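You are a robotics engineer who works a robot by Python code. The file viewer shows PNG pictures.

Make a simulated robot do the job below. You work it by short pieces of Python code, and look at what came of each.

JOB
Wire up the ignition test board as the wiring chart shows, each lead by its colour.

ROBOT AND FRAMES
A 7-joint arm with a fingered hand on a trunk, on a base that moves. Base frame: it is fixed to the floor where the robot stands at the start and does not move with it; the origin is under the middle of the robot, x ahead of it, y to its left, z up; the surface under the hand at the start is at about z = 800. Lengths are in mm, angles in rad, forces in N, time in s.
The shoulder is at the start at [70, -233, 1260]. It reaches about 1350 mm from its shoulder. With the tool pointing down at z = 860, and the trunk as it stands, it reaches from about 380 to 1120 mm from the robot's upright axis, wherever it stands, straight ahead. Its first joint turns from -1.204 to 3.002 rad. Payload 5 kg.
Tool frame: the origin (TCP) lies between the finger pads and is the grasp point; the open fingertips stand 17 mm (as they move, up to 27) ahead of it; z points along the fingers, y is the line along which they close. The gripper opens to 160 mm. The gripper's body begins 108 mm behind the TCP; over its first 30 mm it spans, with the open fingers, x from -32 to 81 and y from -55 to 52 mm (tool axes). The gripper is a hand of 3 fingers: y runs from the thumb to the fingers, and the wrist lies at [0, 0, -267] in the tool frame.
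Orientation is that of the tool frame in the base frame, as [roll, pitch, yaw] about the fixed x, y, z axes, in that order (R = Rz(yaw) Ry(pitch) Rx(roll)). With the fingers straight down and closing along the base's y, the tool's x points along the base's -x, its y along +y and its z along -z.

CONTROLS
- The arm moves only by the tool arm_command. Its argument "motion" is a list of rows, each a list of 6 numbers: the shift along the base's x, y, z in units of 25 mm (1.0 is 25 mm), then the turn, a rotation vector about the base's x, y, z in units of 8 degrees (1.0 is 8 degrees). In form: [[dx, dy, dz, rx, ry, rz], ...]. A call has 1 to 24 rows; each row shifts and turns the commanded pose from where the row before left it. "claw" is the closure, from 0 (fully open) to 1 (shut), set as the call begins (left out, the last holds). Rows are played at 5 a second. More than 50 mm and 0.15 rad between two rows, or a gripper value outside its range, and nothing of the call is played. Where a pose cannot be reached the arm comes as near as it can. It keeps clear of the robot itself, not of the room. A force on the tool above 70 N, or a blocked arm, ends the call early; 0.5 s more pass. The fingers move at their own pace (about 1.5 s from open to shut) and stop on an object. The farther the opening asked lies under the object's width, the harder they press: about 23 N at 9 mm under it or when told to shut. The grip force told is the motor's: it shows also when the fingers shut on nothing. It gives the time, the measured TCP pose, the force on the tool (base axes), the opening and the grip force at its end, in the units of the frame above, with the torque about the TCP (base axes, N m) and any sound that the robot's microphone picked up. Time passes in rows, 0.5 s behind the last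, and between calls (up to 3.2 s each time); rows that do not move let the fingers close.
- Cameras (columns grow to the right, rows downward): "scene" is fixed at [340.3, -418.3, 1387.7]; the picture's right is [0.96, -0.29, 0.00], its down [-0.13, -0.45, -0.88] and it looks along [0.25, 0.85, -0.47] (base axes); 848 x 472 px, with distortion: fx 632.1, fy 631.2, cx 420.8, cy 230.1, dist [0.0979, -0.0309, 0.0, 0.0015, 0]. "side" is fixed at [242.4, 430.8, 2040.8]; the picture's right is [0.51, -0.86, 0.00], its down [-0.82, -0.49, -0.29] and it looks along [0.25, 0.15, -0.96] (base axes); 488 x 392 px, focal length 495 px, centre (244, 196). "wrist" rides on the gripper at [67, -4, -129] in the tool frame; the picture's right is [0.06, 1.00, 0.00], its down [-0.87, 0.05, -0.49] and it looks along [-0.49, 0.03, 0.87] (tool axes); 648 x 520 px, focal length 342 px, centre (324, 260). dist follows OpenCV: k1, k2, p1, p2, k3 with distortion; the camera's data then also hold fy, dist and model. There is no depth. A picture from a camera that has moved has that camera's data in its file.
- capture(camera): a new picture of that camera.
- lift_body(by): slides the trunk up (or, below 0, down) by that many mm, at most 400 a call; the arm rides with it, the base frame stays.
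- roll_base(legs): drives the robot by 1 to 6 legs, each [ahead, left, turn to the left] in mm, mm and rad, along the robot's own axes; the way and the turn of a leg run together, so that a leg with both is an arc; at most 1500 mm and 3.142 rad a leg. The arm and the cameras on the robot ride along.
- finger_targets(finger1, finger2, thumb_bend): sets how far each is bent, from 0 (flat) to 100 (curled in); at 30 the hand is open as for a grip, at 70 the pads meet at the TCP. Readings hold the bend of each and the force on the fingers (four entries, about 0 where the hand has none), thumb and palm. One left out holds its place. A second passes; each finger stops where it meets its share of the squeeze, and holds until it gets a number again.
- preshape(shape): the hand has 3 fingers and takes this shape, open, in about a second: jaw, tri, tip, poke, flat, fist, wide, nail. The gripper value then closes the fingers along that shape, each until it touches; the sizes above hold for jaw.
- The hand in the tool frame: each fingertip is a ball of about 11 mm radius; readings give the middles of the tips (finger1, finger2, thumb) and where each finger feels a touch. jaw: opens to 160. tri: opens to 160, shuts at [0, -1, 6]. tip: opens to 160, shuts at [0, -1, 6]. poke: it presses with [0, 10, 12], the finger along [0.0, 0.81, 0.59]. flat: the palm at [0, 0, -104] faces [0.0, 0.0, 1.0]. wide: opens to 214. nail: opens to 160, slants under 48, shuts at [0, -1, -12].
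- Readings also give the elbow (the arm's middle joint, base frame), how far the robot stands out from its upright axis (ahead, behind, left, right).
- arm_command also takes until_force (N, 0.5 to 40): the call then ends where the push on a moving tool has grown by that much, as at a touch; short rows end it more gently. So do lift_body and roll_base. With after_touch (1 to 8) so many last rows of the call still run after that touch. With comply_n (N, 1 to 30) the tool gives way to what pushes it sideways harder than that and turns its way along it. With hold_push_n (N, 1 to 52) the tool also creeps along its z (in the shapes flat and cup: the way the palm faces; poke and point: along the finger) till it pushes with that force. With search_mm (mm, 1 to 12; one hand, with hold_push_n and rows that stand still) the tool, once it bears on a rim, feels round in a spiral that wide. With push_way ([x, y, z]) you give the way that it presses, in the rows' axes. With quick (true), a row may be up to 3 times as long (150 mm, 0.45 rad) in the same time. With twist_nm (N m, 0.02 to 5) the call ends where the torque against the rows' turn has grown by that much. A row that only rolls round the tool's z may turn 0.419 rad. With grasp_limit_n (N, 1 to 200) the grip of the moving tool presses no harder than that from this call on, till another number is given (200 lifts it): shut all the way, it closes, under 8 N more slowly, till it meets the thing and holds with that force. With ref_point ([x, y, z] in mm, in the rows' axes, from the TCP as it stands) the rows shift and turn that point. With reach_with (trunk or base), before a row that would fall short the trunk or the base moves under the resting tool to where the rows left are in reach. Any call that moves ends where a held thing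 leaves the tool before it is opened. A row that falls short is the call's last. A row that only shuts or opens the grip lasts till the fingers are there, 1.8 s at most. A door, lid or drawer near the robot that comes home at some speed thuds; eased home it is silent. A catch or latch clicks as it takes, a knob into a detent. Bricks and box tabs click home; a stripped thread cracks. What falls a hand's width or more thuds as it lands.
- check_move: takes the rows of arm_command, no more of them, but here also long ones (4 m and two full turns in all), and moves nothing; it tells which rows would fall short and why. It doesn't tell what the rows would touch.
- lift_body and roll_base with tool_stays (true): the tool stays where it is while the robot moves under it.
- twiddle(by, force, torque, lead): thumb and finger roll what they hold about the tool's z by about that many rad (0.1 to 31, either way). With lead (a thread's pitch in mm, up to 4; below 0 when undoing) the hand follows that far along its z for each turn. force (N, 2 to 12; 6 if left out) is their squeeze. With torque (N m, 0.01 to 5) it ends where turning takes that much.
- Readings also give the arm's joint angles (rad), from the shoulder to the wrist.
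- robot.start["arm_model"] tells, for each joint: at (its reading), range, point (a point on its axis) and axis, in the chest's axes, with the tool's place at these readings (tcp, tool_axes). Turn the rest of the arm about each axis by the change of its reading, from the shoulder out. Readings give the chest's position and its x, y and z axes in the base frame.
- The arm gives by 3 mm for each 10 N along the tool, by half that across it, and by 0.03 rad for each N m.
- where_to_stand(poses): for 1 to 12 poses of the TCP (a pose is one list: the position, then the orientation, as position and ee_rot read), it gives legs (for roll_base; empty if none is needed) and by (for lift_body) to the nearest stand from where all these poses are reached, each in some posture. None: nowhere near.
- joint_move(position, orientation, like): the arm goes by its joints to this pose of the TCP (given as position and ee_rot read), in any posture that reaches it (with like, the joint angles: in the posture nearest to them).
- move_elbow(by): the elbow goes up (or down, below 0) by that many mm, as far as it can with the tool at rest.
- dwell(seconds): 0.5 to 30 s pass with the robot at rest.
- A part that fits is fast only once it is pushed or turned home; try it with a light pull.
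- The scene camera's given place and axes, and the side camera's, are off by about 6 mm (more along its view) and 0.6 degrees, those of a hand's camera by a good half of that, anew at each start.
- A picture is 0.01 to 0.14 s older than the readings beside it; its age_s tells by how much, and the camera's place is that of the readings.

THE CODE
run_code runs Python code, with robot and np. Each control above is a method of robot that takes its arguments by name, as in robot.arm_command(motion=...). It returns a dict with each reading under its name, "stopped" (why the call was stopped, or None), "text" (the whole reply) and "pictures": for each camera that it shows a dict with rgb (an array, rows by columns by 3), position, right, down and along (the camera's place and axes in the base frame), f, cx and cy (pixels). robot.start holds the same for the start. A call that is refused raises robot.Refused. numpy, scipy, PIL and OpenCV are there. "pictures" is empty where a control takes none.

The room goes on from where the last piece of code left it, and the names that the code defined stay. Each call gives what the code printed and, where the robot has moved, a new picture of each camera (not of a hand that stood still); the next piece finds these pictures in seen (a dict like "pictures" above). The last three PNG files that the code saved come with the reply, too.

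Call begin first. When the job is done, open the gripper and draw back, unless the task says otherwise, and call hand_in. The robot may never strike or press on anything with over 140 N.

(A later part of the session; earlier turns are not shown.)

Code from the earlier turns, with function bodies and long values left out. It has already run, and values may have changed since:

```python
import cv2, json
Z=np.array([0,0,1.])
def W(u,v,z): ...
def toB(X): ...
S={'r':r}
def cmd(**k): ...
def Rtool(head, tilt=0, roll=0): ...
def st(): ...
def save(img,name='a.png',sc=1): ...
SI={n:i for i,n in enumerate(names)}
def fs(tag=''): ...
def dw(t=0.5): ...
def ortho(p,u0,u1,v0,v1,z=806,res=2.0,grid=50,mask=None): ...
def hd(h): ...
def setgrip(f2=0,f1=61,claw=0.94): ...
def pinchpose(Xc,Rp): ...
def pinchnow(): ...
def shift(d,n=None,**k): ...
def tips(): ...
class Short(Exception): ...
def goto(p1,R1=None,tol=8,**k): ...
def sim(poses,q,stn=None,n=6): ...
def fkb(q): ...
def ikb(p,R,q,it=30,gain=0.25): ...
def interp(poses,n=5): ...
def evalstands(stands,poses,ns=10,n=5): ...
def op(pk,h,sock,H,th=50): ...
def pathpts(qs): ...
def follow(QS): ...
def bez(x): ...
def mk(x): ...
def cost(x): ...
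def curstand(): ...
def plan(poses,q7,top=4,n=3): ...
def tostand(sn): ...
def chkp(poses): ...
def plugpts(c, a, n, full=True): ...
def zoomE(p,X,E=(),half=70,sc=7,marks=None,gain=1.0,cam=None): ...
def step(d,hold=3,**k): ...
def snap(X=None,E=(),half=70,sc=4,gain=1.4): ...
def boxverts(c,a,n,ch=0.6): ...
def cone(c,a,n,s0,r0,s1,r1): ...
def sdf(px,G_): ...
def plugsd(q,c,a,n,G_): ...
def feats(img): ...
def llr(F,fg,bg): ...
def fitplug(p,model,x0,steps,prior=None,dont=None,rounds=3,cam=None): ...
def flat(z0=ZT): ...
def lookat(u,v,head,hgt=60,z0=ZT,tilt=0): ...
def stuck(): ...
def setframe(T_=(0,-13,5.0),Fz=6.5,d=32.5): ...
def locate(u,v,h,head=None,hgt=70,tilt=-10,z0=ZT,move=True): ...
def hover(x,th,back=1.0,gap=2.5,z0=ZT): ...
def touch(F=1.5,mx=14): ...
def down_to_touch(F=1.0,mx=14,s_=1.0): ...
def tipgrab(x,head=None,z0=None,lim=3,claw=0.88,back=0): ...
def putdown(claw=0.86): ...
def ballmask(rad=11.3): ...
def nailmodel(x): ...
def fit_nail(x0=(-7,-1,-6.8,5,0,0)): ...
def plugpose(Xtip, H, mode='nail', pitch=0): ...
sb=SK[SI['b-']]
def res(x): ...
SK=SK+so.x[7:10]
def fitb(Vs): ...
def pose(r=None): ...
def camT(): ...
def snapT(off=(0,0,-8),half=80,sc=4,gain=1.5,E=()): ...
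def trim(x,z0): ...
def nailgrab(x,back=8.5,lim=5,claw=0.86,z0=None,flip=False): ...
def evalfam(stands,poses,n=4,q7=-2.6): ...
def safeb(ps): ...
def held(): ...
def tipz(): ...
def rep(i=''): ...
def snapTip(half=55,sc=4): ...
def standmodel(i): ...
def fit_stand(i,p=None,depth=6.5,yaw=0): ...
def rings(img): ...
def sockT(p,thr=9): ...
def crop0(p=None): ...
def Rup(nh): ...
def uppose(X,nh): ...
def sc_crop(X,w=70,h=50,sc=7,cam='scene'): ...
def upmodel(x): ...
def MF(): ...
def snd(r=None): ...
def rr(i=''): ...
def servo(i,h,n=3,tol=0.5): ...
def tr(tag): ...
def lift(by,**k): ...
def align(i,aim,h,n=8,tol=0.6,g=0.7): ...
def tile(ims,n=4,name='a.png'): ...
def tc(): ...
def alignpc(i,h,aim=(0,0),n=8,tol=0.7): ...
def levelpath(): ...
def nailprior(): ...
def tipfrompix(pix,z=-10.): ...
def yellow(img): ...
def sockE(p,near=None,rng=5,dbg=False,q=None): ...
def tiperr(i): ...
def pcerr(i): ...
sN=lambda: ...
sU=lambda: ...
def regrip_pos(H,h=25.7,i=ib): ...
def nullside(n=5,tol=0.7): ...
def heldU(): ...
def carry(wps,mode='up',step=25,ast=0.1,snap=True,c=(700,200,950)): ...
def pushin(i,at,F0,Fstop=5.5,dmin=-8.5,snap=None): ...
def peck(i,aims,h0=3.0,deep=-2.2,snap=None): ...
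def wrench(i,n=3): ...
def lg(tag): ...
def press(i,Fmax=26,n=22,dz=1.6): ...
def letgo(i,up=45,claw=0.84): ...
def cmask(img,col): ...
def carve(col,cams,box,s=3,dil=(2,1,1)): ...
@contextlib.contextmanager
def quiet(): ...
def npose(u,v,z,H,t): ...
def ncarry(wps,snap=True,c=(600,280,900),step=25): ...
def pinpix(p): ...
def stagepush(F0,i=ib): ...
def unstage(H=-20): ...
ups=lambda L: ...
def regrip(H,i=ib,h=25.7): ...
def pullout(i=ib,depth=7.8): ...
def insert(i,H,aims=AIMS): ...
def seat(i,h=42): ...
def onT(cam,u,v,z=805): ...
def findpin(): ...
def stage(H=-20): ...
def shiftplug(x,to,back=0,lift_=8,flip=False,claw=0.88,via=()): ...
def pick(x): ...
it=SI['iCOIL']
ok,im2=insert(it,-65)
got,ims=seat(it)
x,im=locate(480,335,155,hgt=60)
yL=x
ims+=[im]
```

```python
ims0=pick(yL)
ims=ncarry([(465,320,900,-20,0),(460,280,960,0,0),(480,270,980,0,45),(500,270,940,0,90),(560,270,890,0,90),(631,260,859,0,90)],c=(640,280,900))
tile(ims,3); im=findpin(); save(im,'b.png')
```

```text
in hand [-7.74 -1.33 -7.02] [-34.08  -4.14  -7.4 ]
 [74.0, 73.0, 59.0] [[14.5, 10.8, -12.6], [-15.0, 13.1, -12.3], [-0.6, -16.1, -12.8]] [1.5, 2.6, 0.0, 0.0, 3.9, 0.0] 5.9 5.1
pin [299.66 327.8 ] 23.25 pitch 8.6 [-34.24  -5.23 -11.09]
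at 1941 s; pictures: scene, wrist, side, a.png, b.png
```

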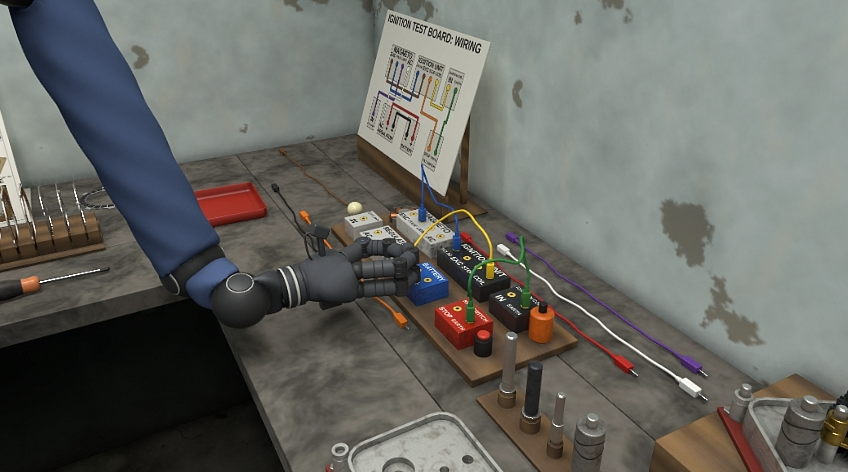

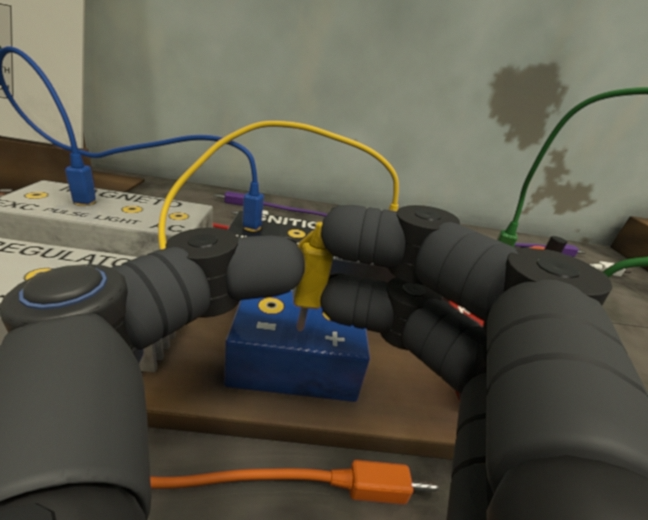

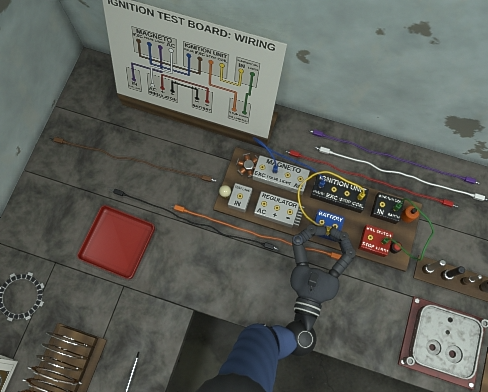

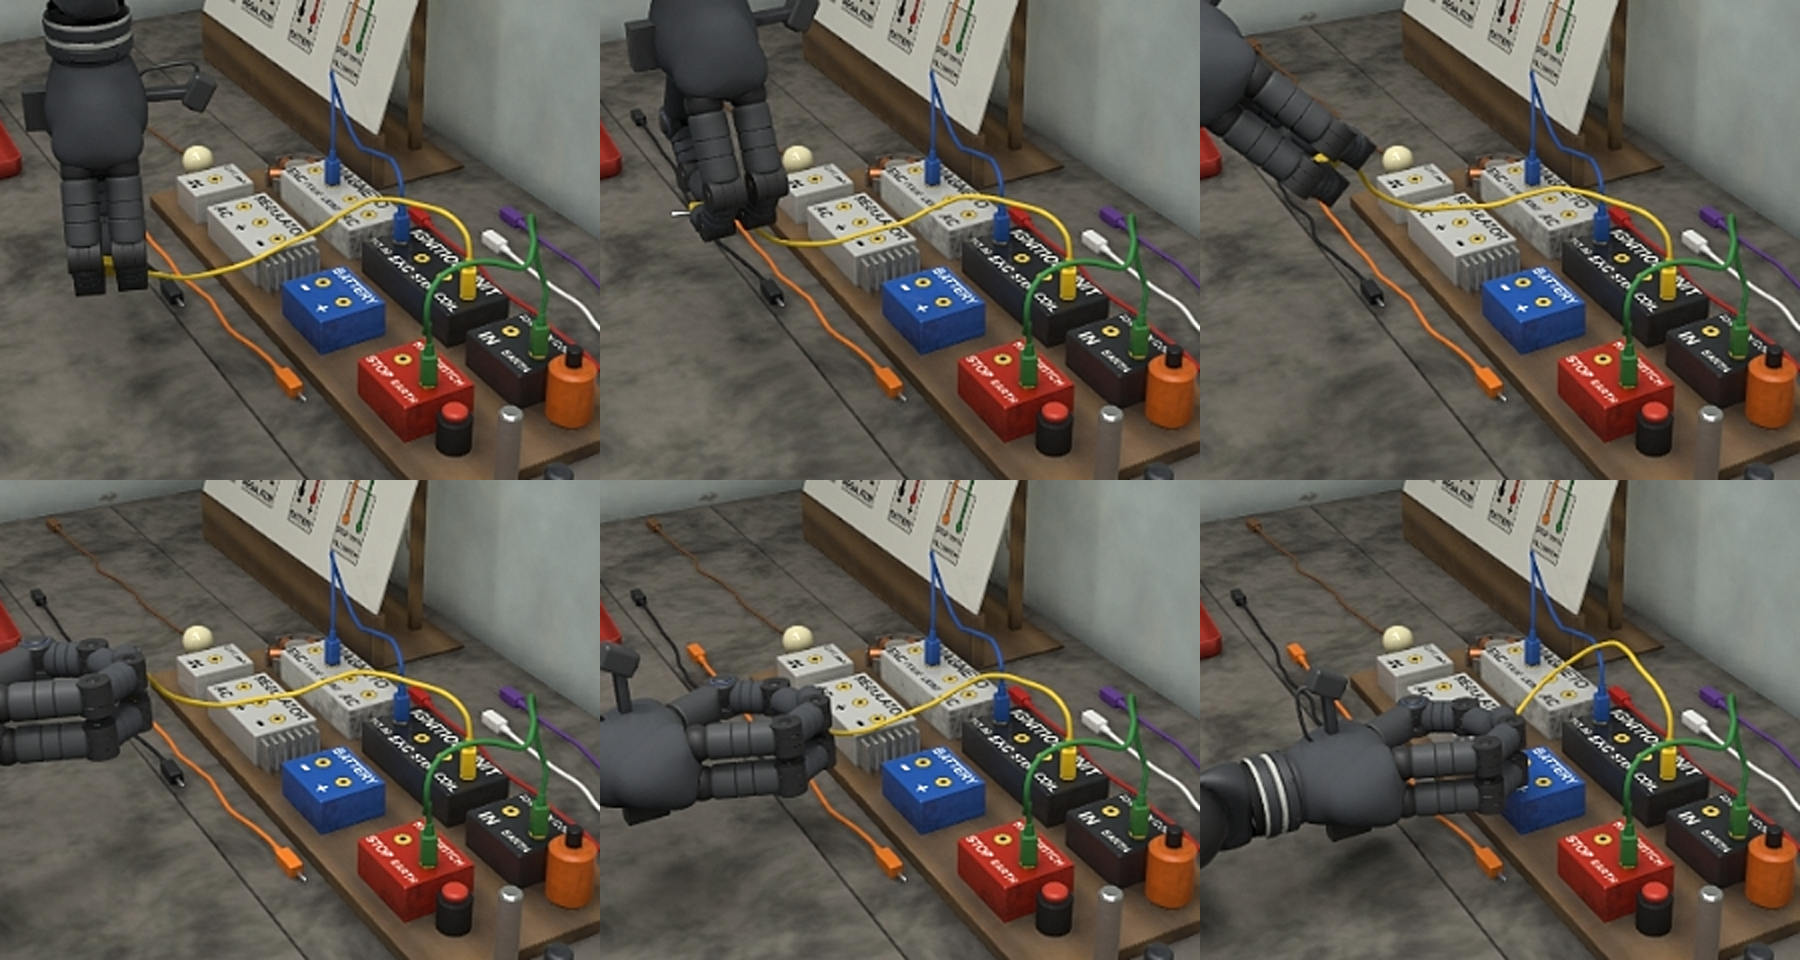

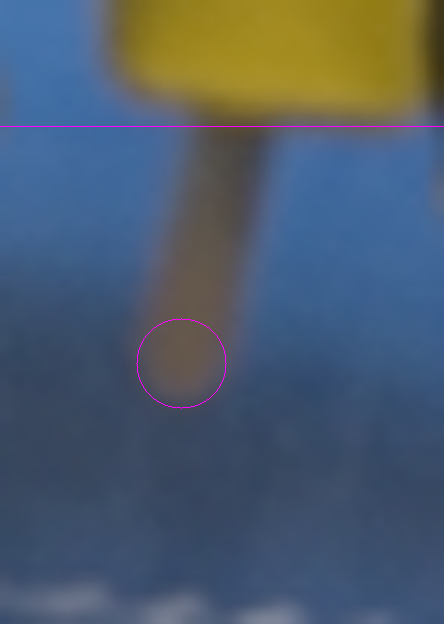

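```python
ims=stage(); tile(ims); st()
```

```text
aim (0, 0) at [-0.1 -0.3  3.1]: [0.8 0.1 1.4] F-0.0 [-0.7  0.8  1.8] F-0.3 [ 0.5 -0.1  0.2] F-0.3 [ 1.1  0.7 -1.7] F0.2 [ 0.9  1.1 -2.4] F-0.2
True [0.89 1.14]
[ 1.   0.6 -4.2] F[ 0.  -0.6  1.2] 
[ 0.4  0.3 -4.6] F[1.1 0.1 2.4] 
[-1.4 -0.3 -4.8] F[2.6 1.1 2.2] 
[-1.7  0.2 -6.3] F[2.7 0.9 3.3] 
[-3.5  0.1 -6.3] F[1.5 0.5 3.6] 
[-3.2  0.3 -7.8] F[2.  0.4 3.1] 
[-2.4  0.3 -9.4] F[1.8 0.7 5.4] 
tcpB [646.26 281.1  958.7 ] zB [-0.0, 0.0, -1.0] xB [0.94, -0.34, -0.0] F [-0.7, 0.0, 0.5] w 71.6 g 0.0 q [0.024, 2.243, -0.942, 1.25, -0.874, 0.899, -1.614] elb [ 224.23   96.14 1429.1 ] None
at 1972 s; pictures: scene, wrist, side, a.png
```

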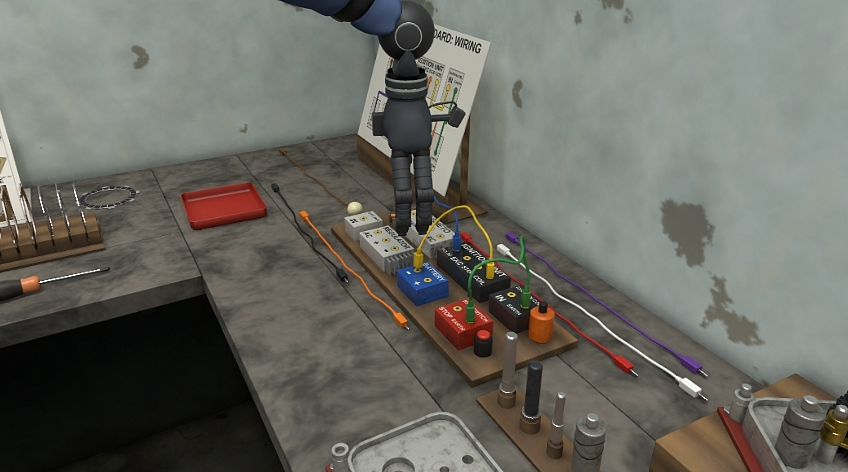

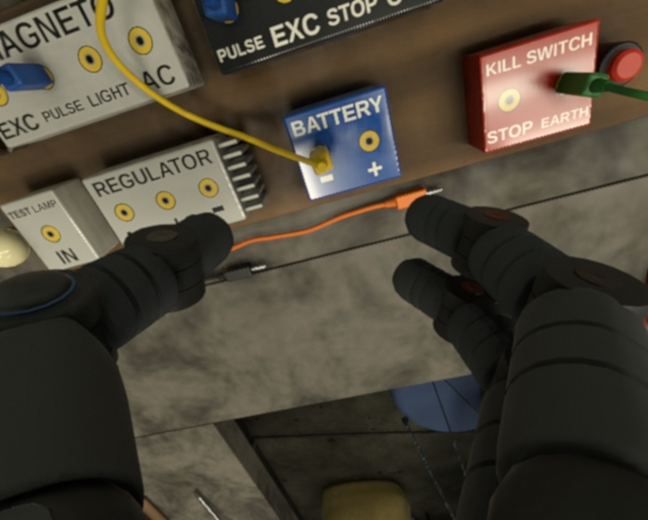

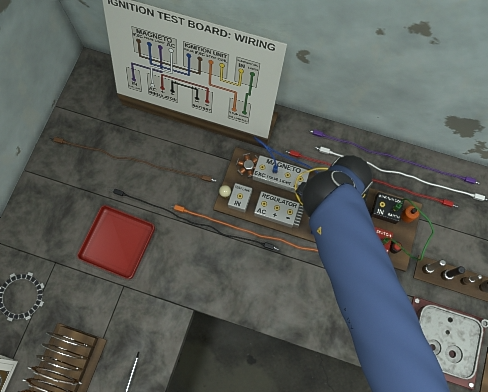

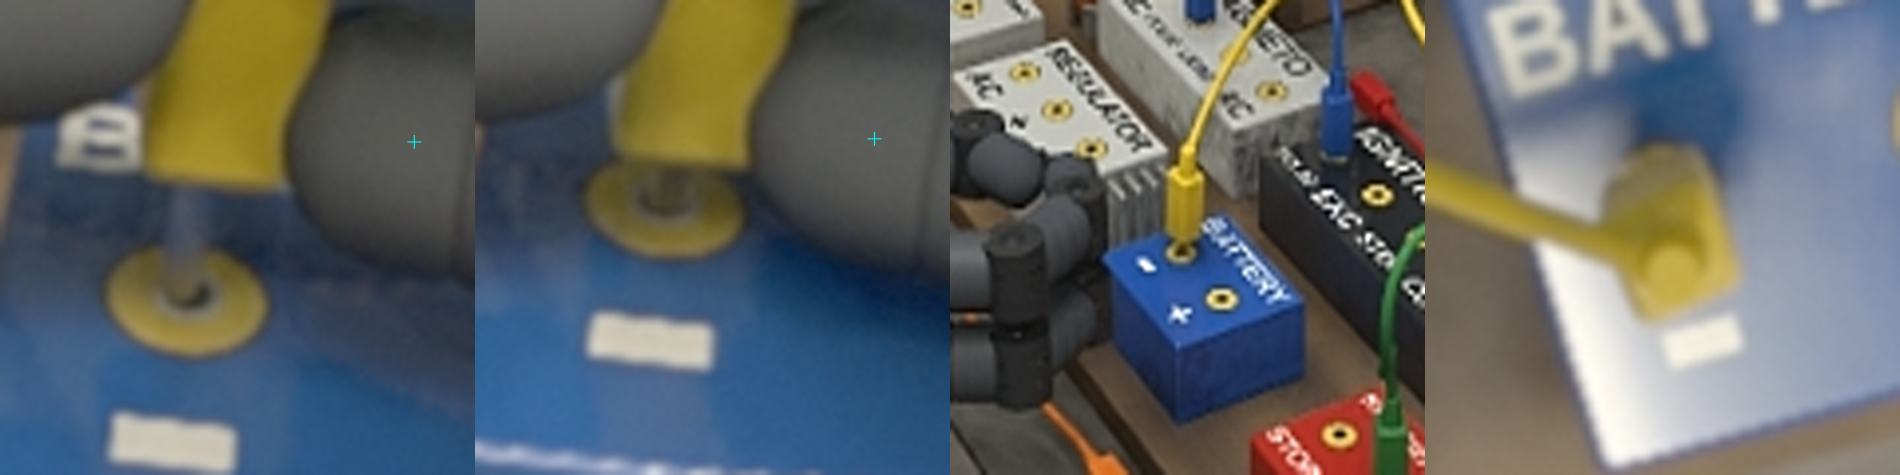

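```python
H=66
assert chkp([(sb+Z*110,Rtool(20,0)),(sb+Z*110,Rtool(H,0)),(sb+Z*25,Rtool(H,0))])
with quiet(): goto(sb+Z*115,Rtool(20,0)); goto(sb+Z*110,Rtool(H,0))
st()
ims=regrip(H)[-2:]; ims+=pullout()[-1:]
it=SI['cIN']
with quiet(): im3=carry([(665,277,900,H),(690,220,930,50),(740,165,935,35),(753,150,905,35)],c=(750,180,900))
tile(ims,3); tile(im3,2,'b.png'); st()
```

```text
tcpB [660.11 277.47 956.  ] zB [-0.0, -0.0, -1.0] xB [0.41, 0.91, -0.0] F [-0.7, -0.2, 0.3] w 71.6 g 0.1 q [-0.18, 2.33, -1.134, 1.272, -0.281, 1.03, -2.724] elb [ 202.85  161.9  1457.3 ] None
pinch [68.0, 73.0, 69.0] [[14.8, 14.7, 6.2], [-14.2, 3.7, 3.6], [-0.4, -11.9, 4.1]] [5.7, 0.0, 0.1, 0.0, 7.4, 0.0] 2.4 11.1
[-0.64  0.06  0.05] [[10.3, 7.1, 6.5], None, [5.0, -3.5, 4.6]]
side 1 [-0.31  0.01 -0.22]
tip [ 7.57  0.27 38.82]
['26.4 F-3.1 ', '27.0 F-3.8 ', '31.1 F-0.1 ', '32.7 F-0.5 ', '33.8 F0.1 ', '35.9 F-0.6 ', '36.9 F-0.2 ']
out [68.0, 73.0, 70.0] [[14.8, 14.9, 6.6], [-14.8, 3.0, 3.1], [-0.4, -10.9, 4.6]] [7.9, 0.0, 0.1, 0.0, 8.8, 0.0] 1.7 12.2
tcpB [746.5  149.83 944.  ] zB [0.0, 0.0, -1.0] xB [0.82, 0.57, 0.0] F [0.4, 0.0, 0.3] w 1.6 g 12.1 q [-0.063, 2.169, -1.288, 1.007, -0.394, 1.129, -2.447] elb [ 251.69  108.47 1389.3 ] None
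at 1995 s; pictures: scene, wrist, side, a.png, b.png
```

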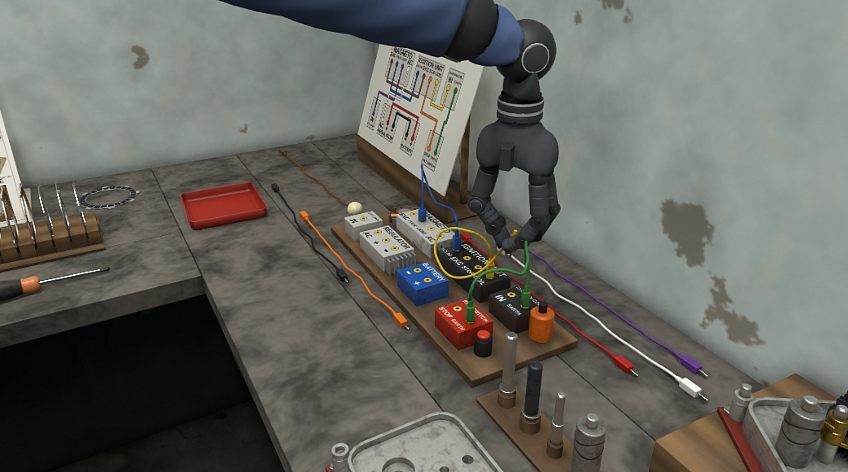

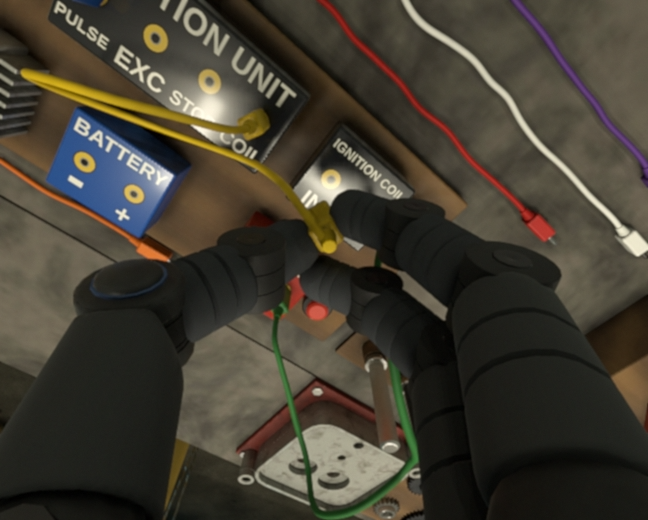

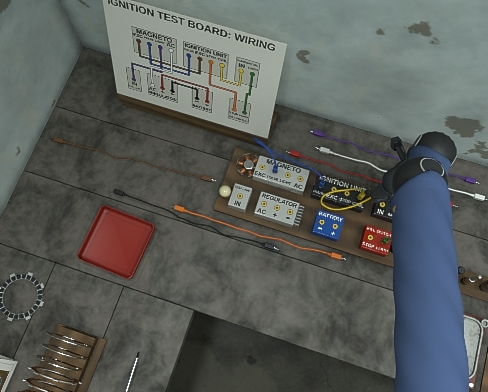

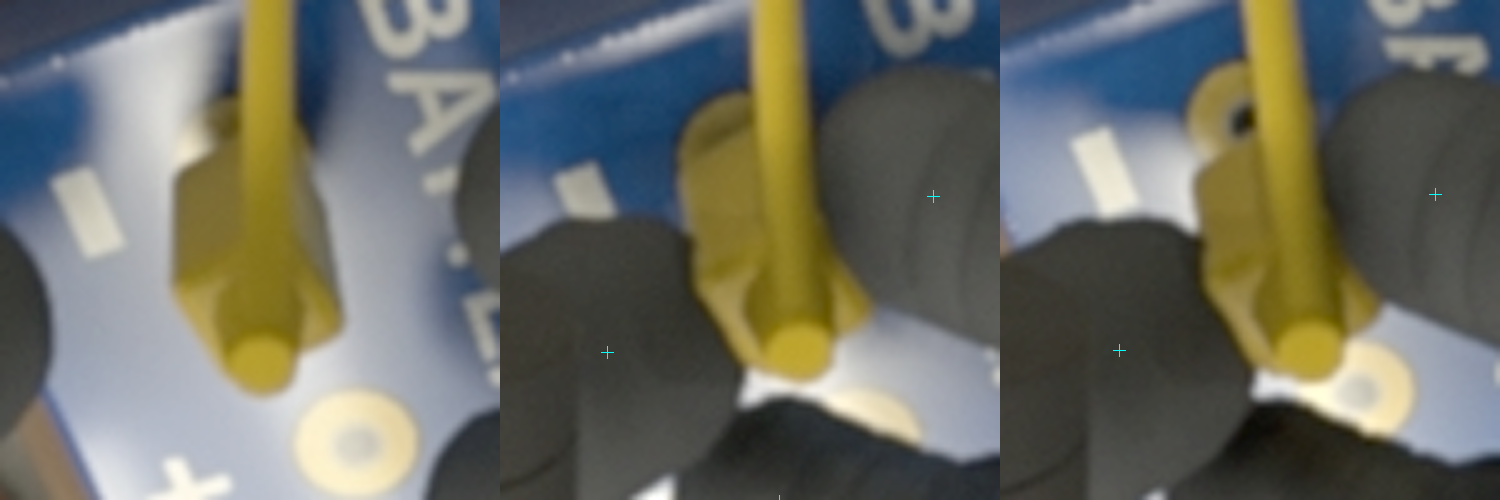

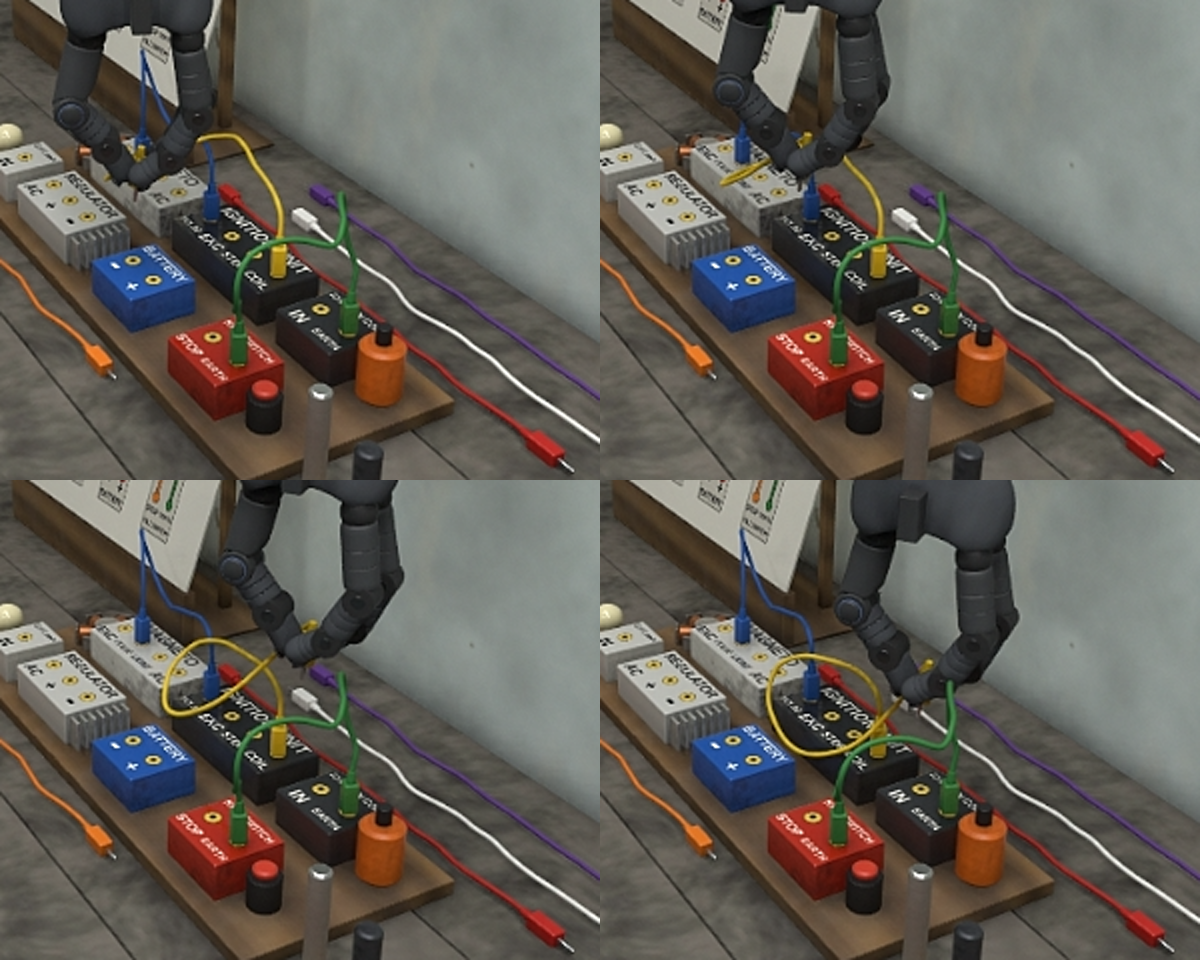

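```python
ok,im2=insert(it,40); tile(im2+[cv2.resize(sc_crop(SK[it]+Z*30,60,60,6),(500,500))],4)
```

```text
aim (0, 0) at [ 0.1 -0.1  2.9]: [-0.1  0.1  4.2] F0.5 [-0.1 -0.2  2.3] F1.0 [-0.4 -0.   1.2] F1.2 [0.3 0.3 0.3] F1.7 [ 0.4  0.  -0.8] F2.4 [-0.2 -0.  -2.7] F3.2
True [-0.23 -0.03]
[-0.2  0.  -3.2] F[ 1.1 -1.5  4.9] 
[-0.2  0.  -3.2] F[ 1.1 -1.   4.7] 
[ 0.7  1.1 -3.8] F[ 0.2 -1.5  5.2] 
[ 1.3  0.6 -2.8] F[-0.2 -0.8  7.1]
at 2009 s; pictures: scene, wrist, side, a.png
```

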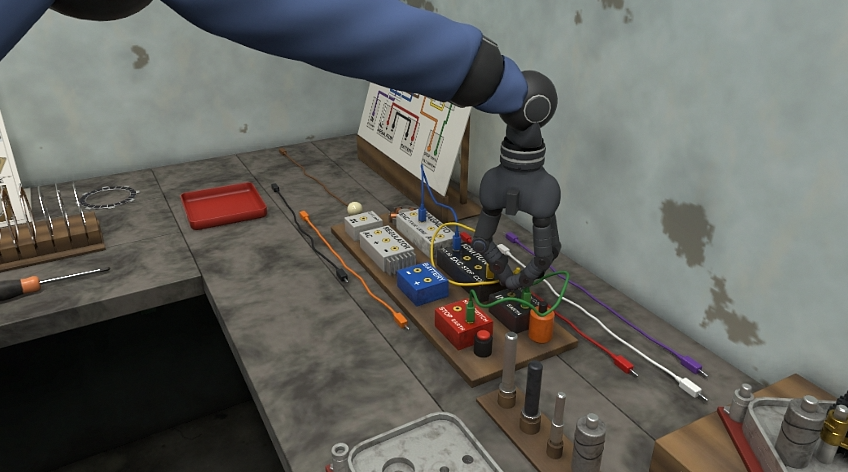

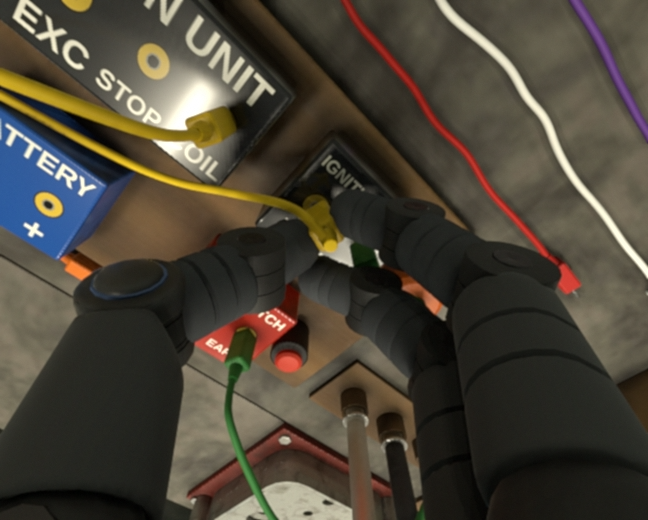

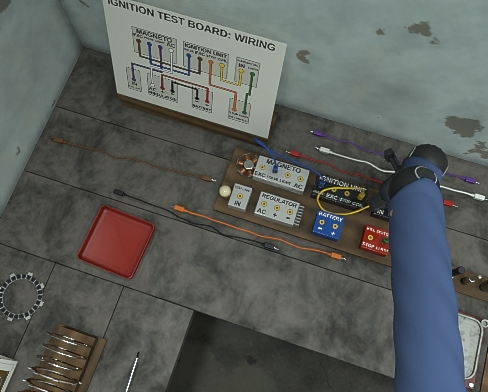

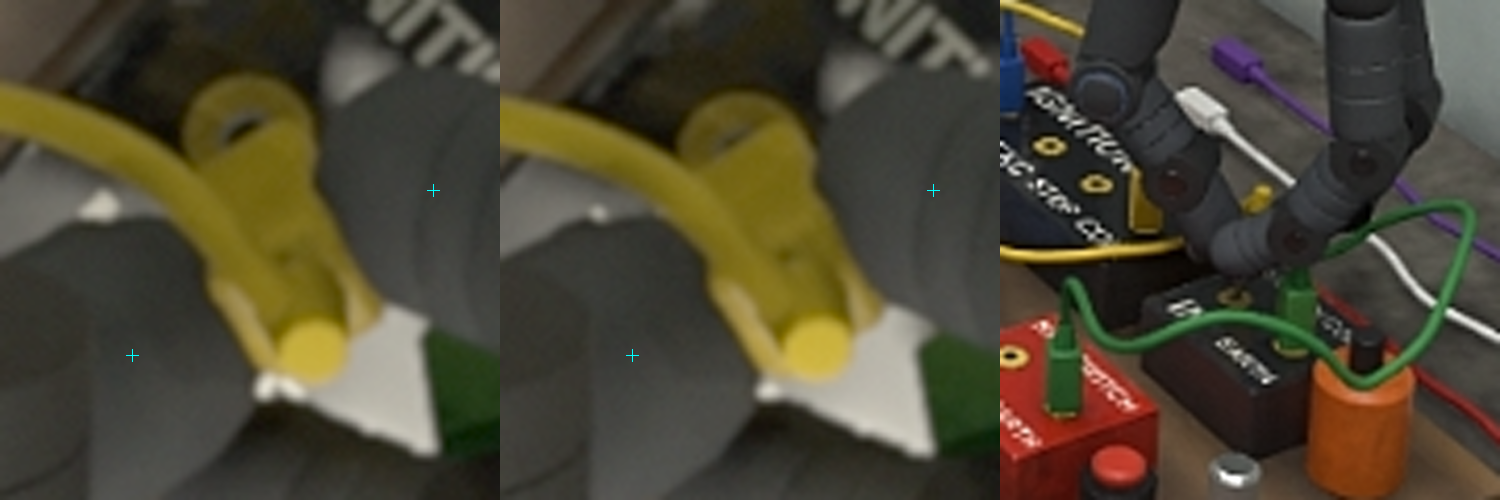

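```python
fs(); print(S['r'].get('touch'))
step([0,0,6],1); step([0,0,12],1); fs(); print(snd(),MF())
with quiet(): im3=carry([(753,148,900,40),(745,170,960,10),(750,165,960,-25),(760,150,930,-55),(753,145,885,-55)],c=(750,180,900))
tile(im3+[sU()],3); st()
```

```text
[68.0, 73.0, 70.0] [[15.1, 14.7, 6.7], [-14.8, 3.0, 3.1], [-0.5, -9.8, 4.0]] [8.2, 3.7, 0.1, 0.0, 9.7, 0.0] 1.8 12.1
[[10.7, 7.4, 4.9], [-13.3, 14.4, 1.6], [3.9, -2.5, 4.9]]
 [68.0, 73.0, 70.0] [[15.1, 14.7, 6.7], [-14.8, 3.0, 3.1], [-0.5, -9.8, 4.0]] [8.2, 0.0, 0.1, 0.0, 9.2, 0.0] 1.8 12.3
[] [0.36 0.23 0.5 ]
tcpB [750.85 149.6  921.9 ] zB [0.01, -0.0, -1.0] xB [0.57, -0.82, 0.01] F [0.7, 0.0, 0.0] w 1.8 g 12.2 q [0.056, 2.025, -1.033, 0.808, -1.119, 0.967, -1.456] elb [ 283.04   80.96 1317.9 ] None
at 2018 s; pictures: scene, wrist, side, a.png
```

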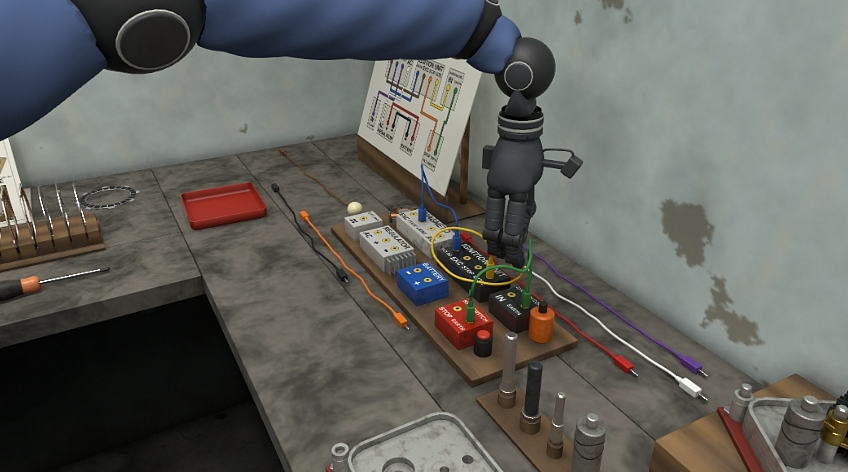

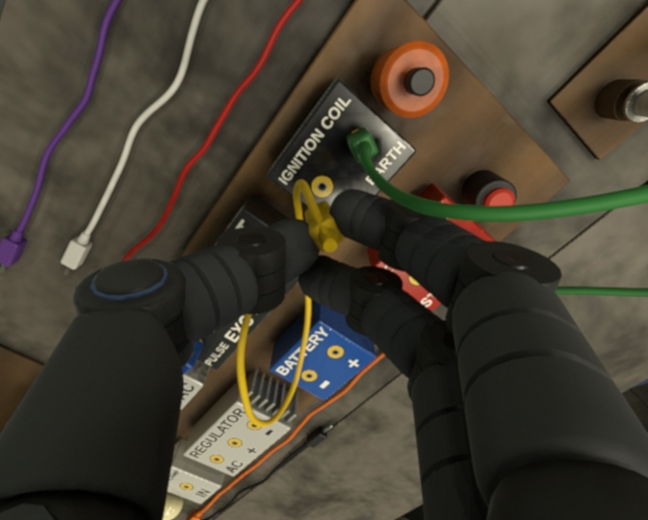

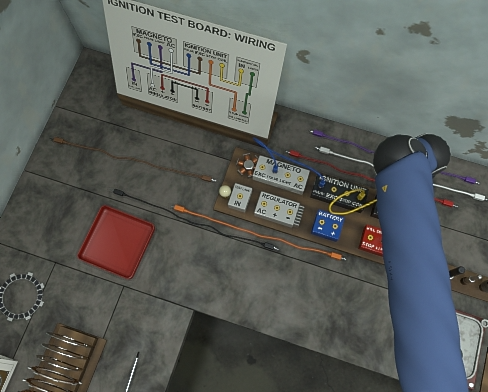

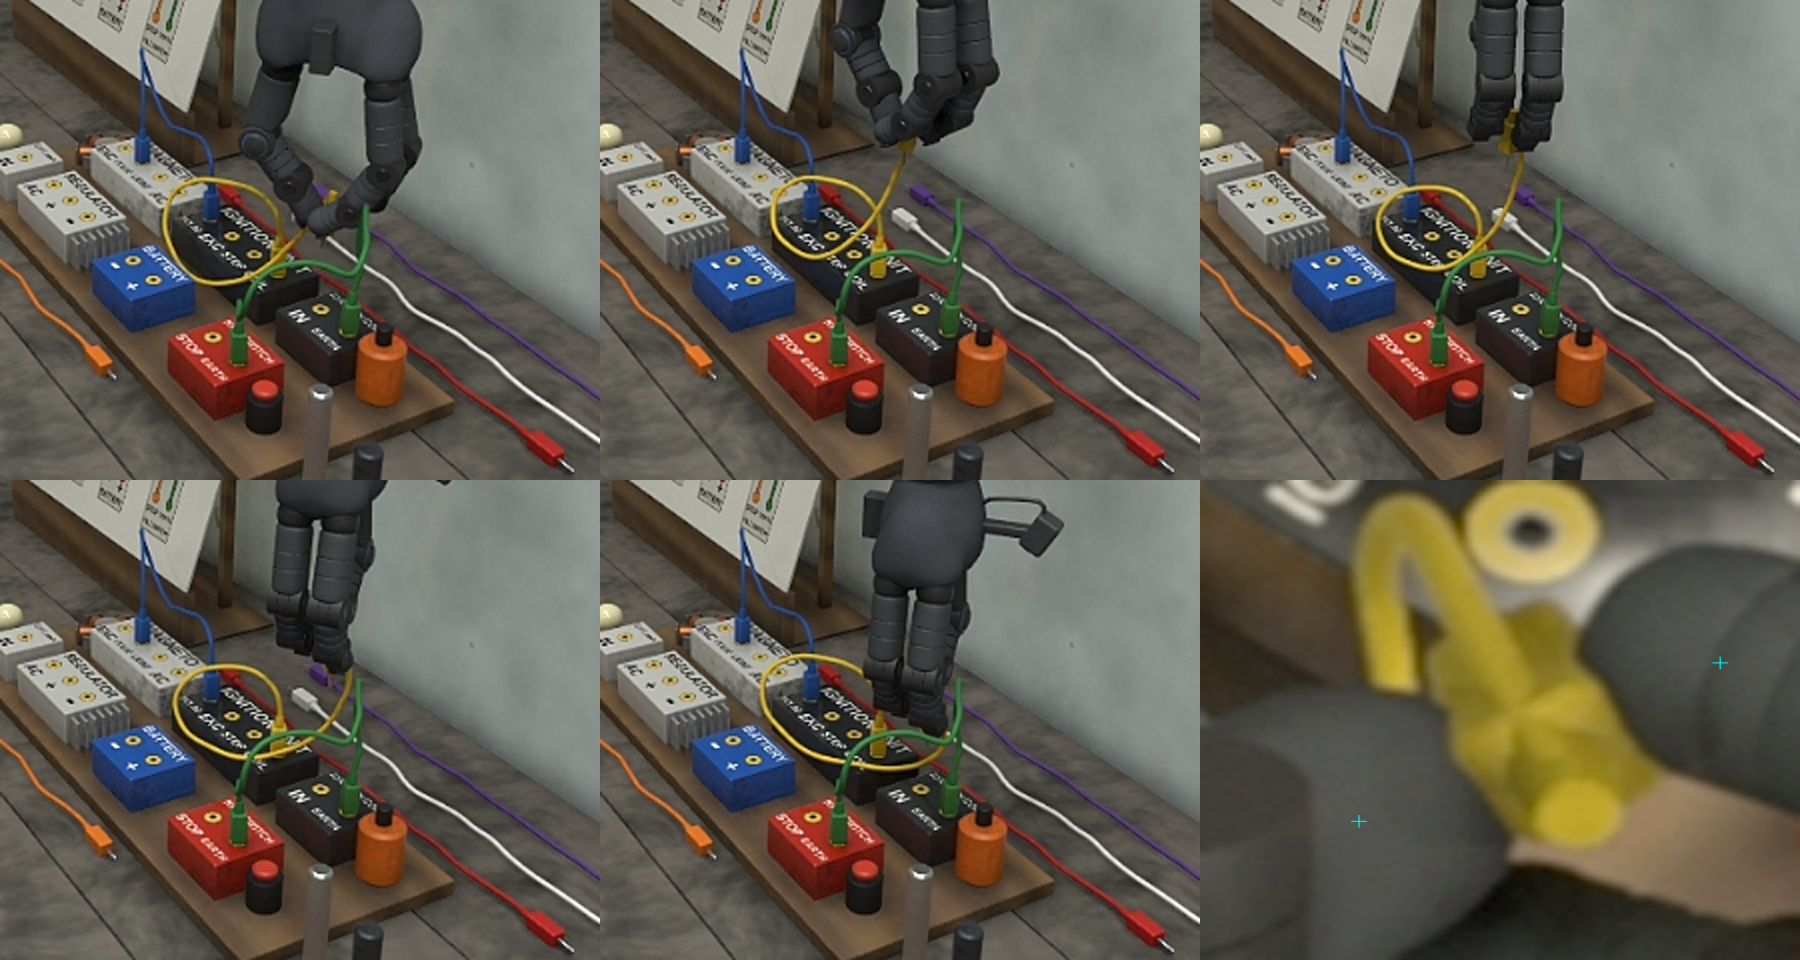

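```python
b=toB(SK[it]); ims=[]
for h in (25,14,6):
    with quiet(): carry([(b[0],b[1],b[2]+h,-55)],snap=False,step=8)
    dw(0.5); print(h,MF(),S['r']['finger forces']); ims.append(snapT((7,0,10),70,4)); ims.append(cv2.resize(sc_crop(SK[it]+Z*20,40,40,7),(560,560)))
tile(ims[0::2]+ims[1::2],3)
```

```text
25 [-0.13  0.03 -0.16] [8.1, 0.0, 0.0, 0.0, 9.2, 0.0]
14 [ 0.08  0.02 -0.01] [8.1, 0.2, 0.0, 0.0, 9.2, 0.0]
6 [-0.09  0.01 -0.2 ] [8.0, 0.1, 0.0, 0.0, 9.2, 0.1]
at 2022 s; pictures: scene, wrist, side, a.png
```

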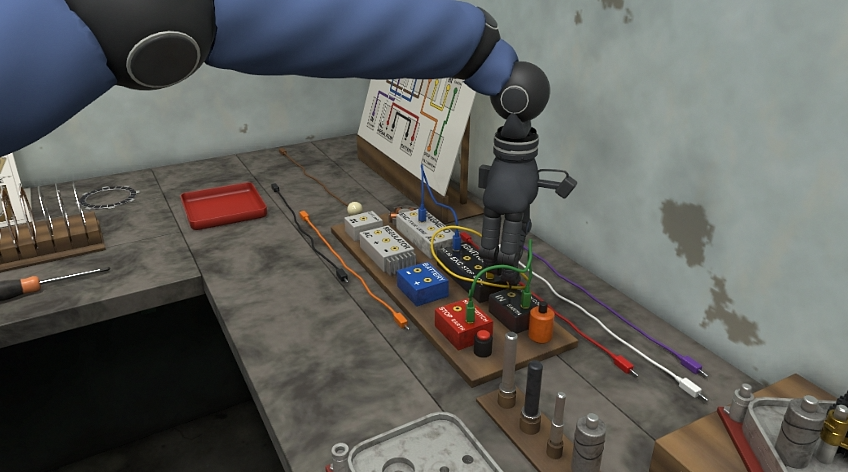

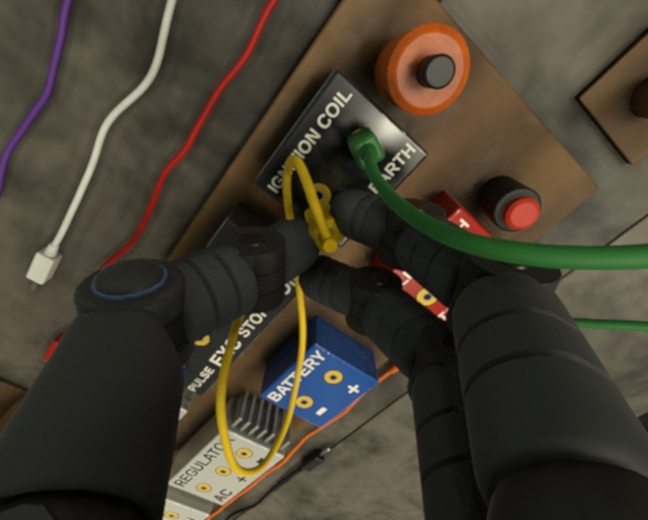

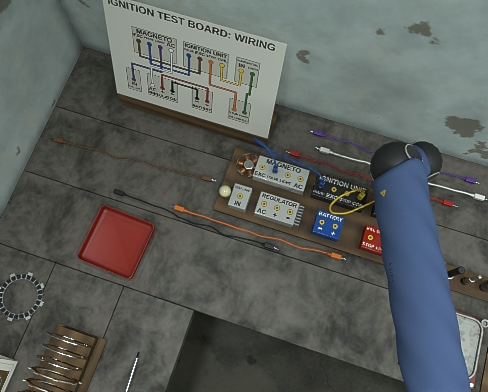

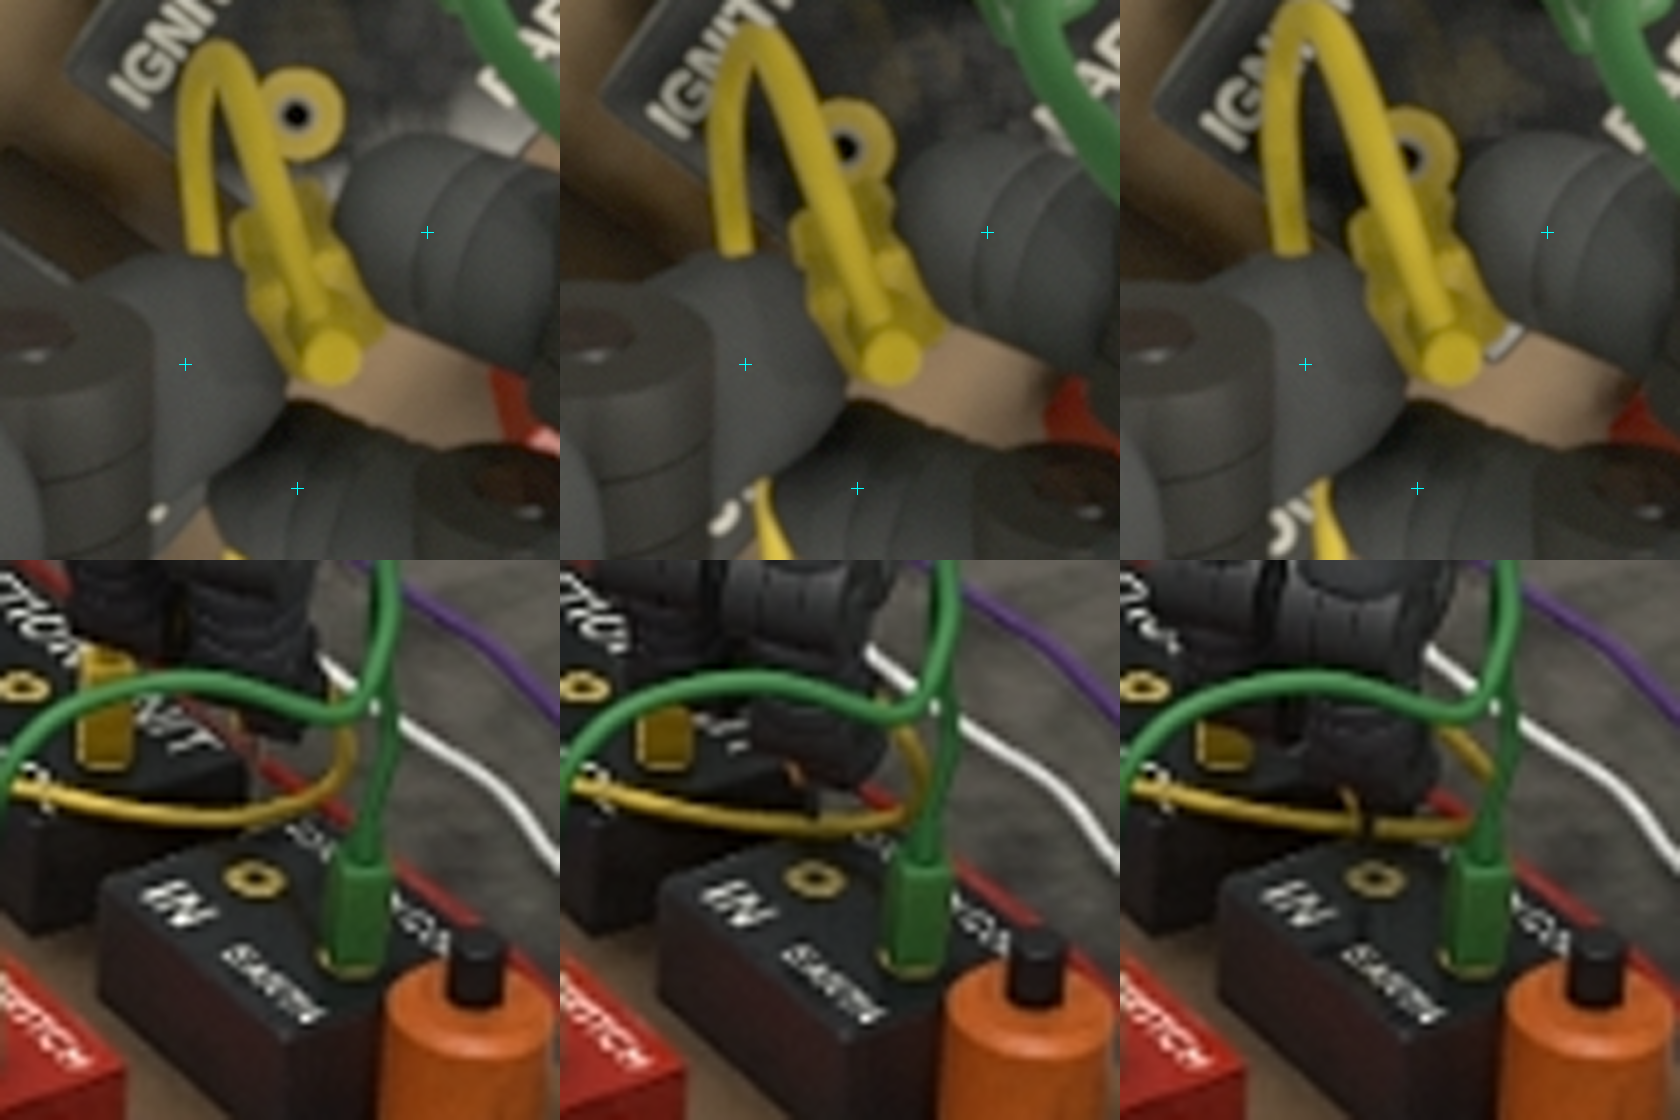

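```python
ok,im2=insert(it,-55); fs(); tile(im2+[cv2.resize(sc_crop(SK[it]+Z*20,40,40,7),(500,500))],4)
```

```text
aim (0, 0) at [0.6 0.9 4.4]: [-0.9 -0.4  1.4] F0.2 [0.5 0.8 0.7] F0.1 [0.6 0.6 0.7] F-0.1 [ 0.7 -0.4  0.1] F0.0 [ 0.4 -0.6 -2.7] F0.2
True [ 0.39 -0.56]
[ 0.4 -1.3 -3.2] F[-0.3  0.7  0.9] 
[ 0.6 -0.8 -3. ] F[-0.5  0.4  1. ] 
[ 0.6 -0.2 -3.4] F[-0.6  0.2  1.3] 
[ 0.   0.5 -4.6] F[-0.9 -0.1  2.3] 
[ 0.5  0.2 -5.3] F[-0.8 -0.   3.3] 
[ 0.2  0.1 -5.6] F[-1.   0.   3.8] 
[ 0.7 -0.1 -5.9] F[-0.8 -0.3  5.2] 
 [68.0, 73.0, 71.0] [[15.0, 15.2, 6.5], [-14.8, 3.0, 3.1], [-0.5, -9.8, 4.0]] [9.0, 0.0, 0.1, 0.0, 9.9, 0.0] 1.9 12.3
at 2041 s; pictures: scene, wrist, side, a.png
```

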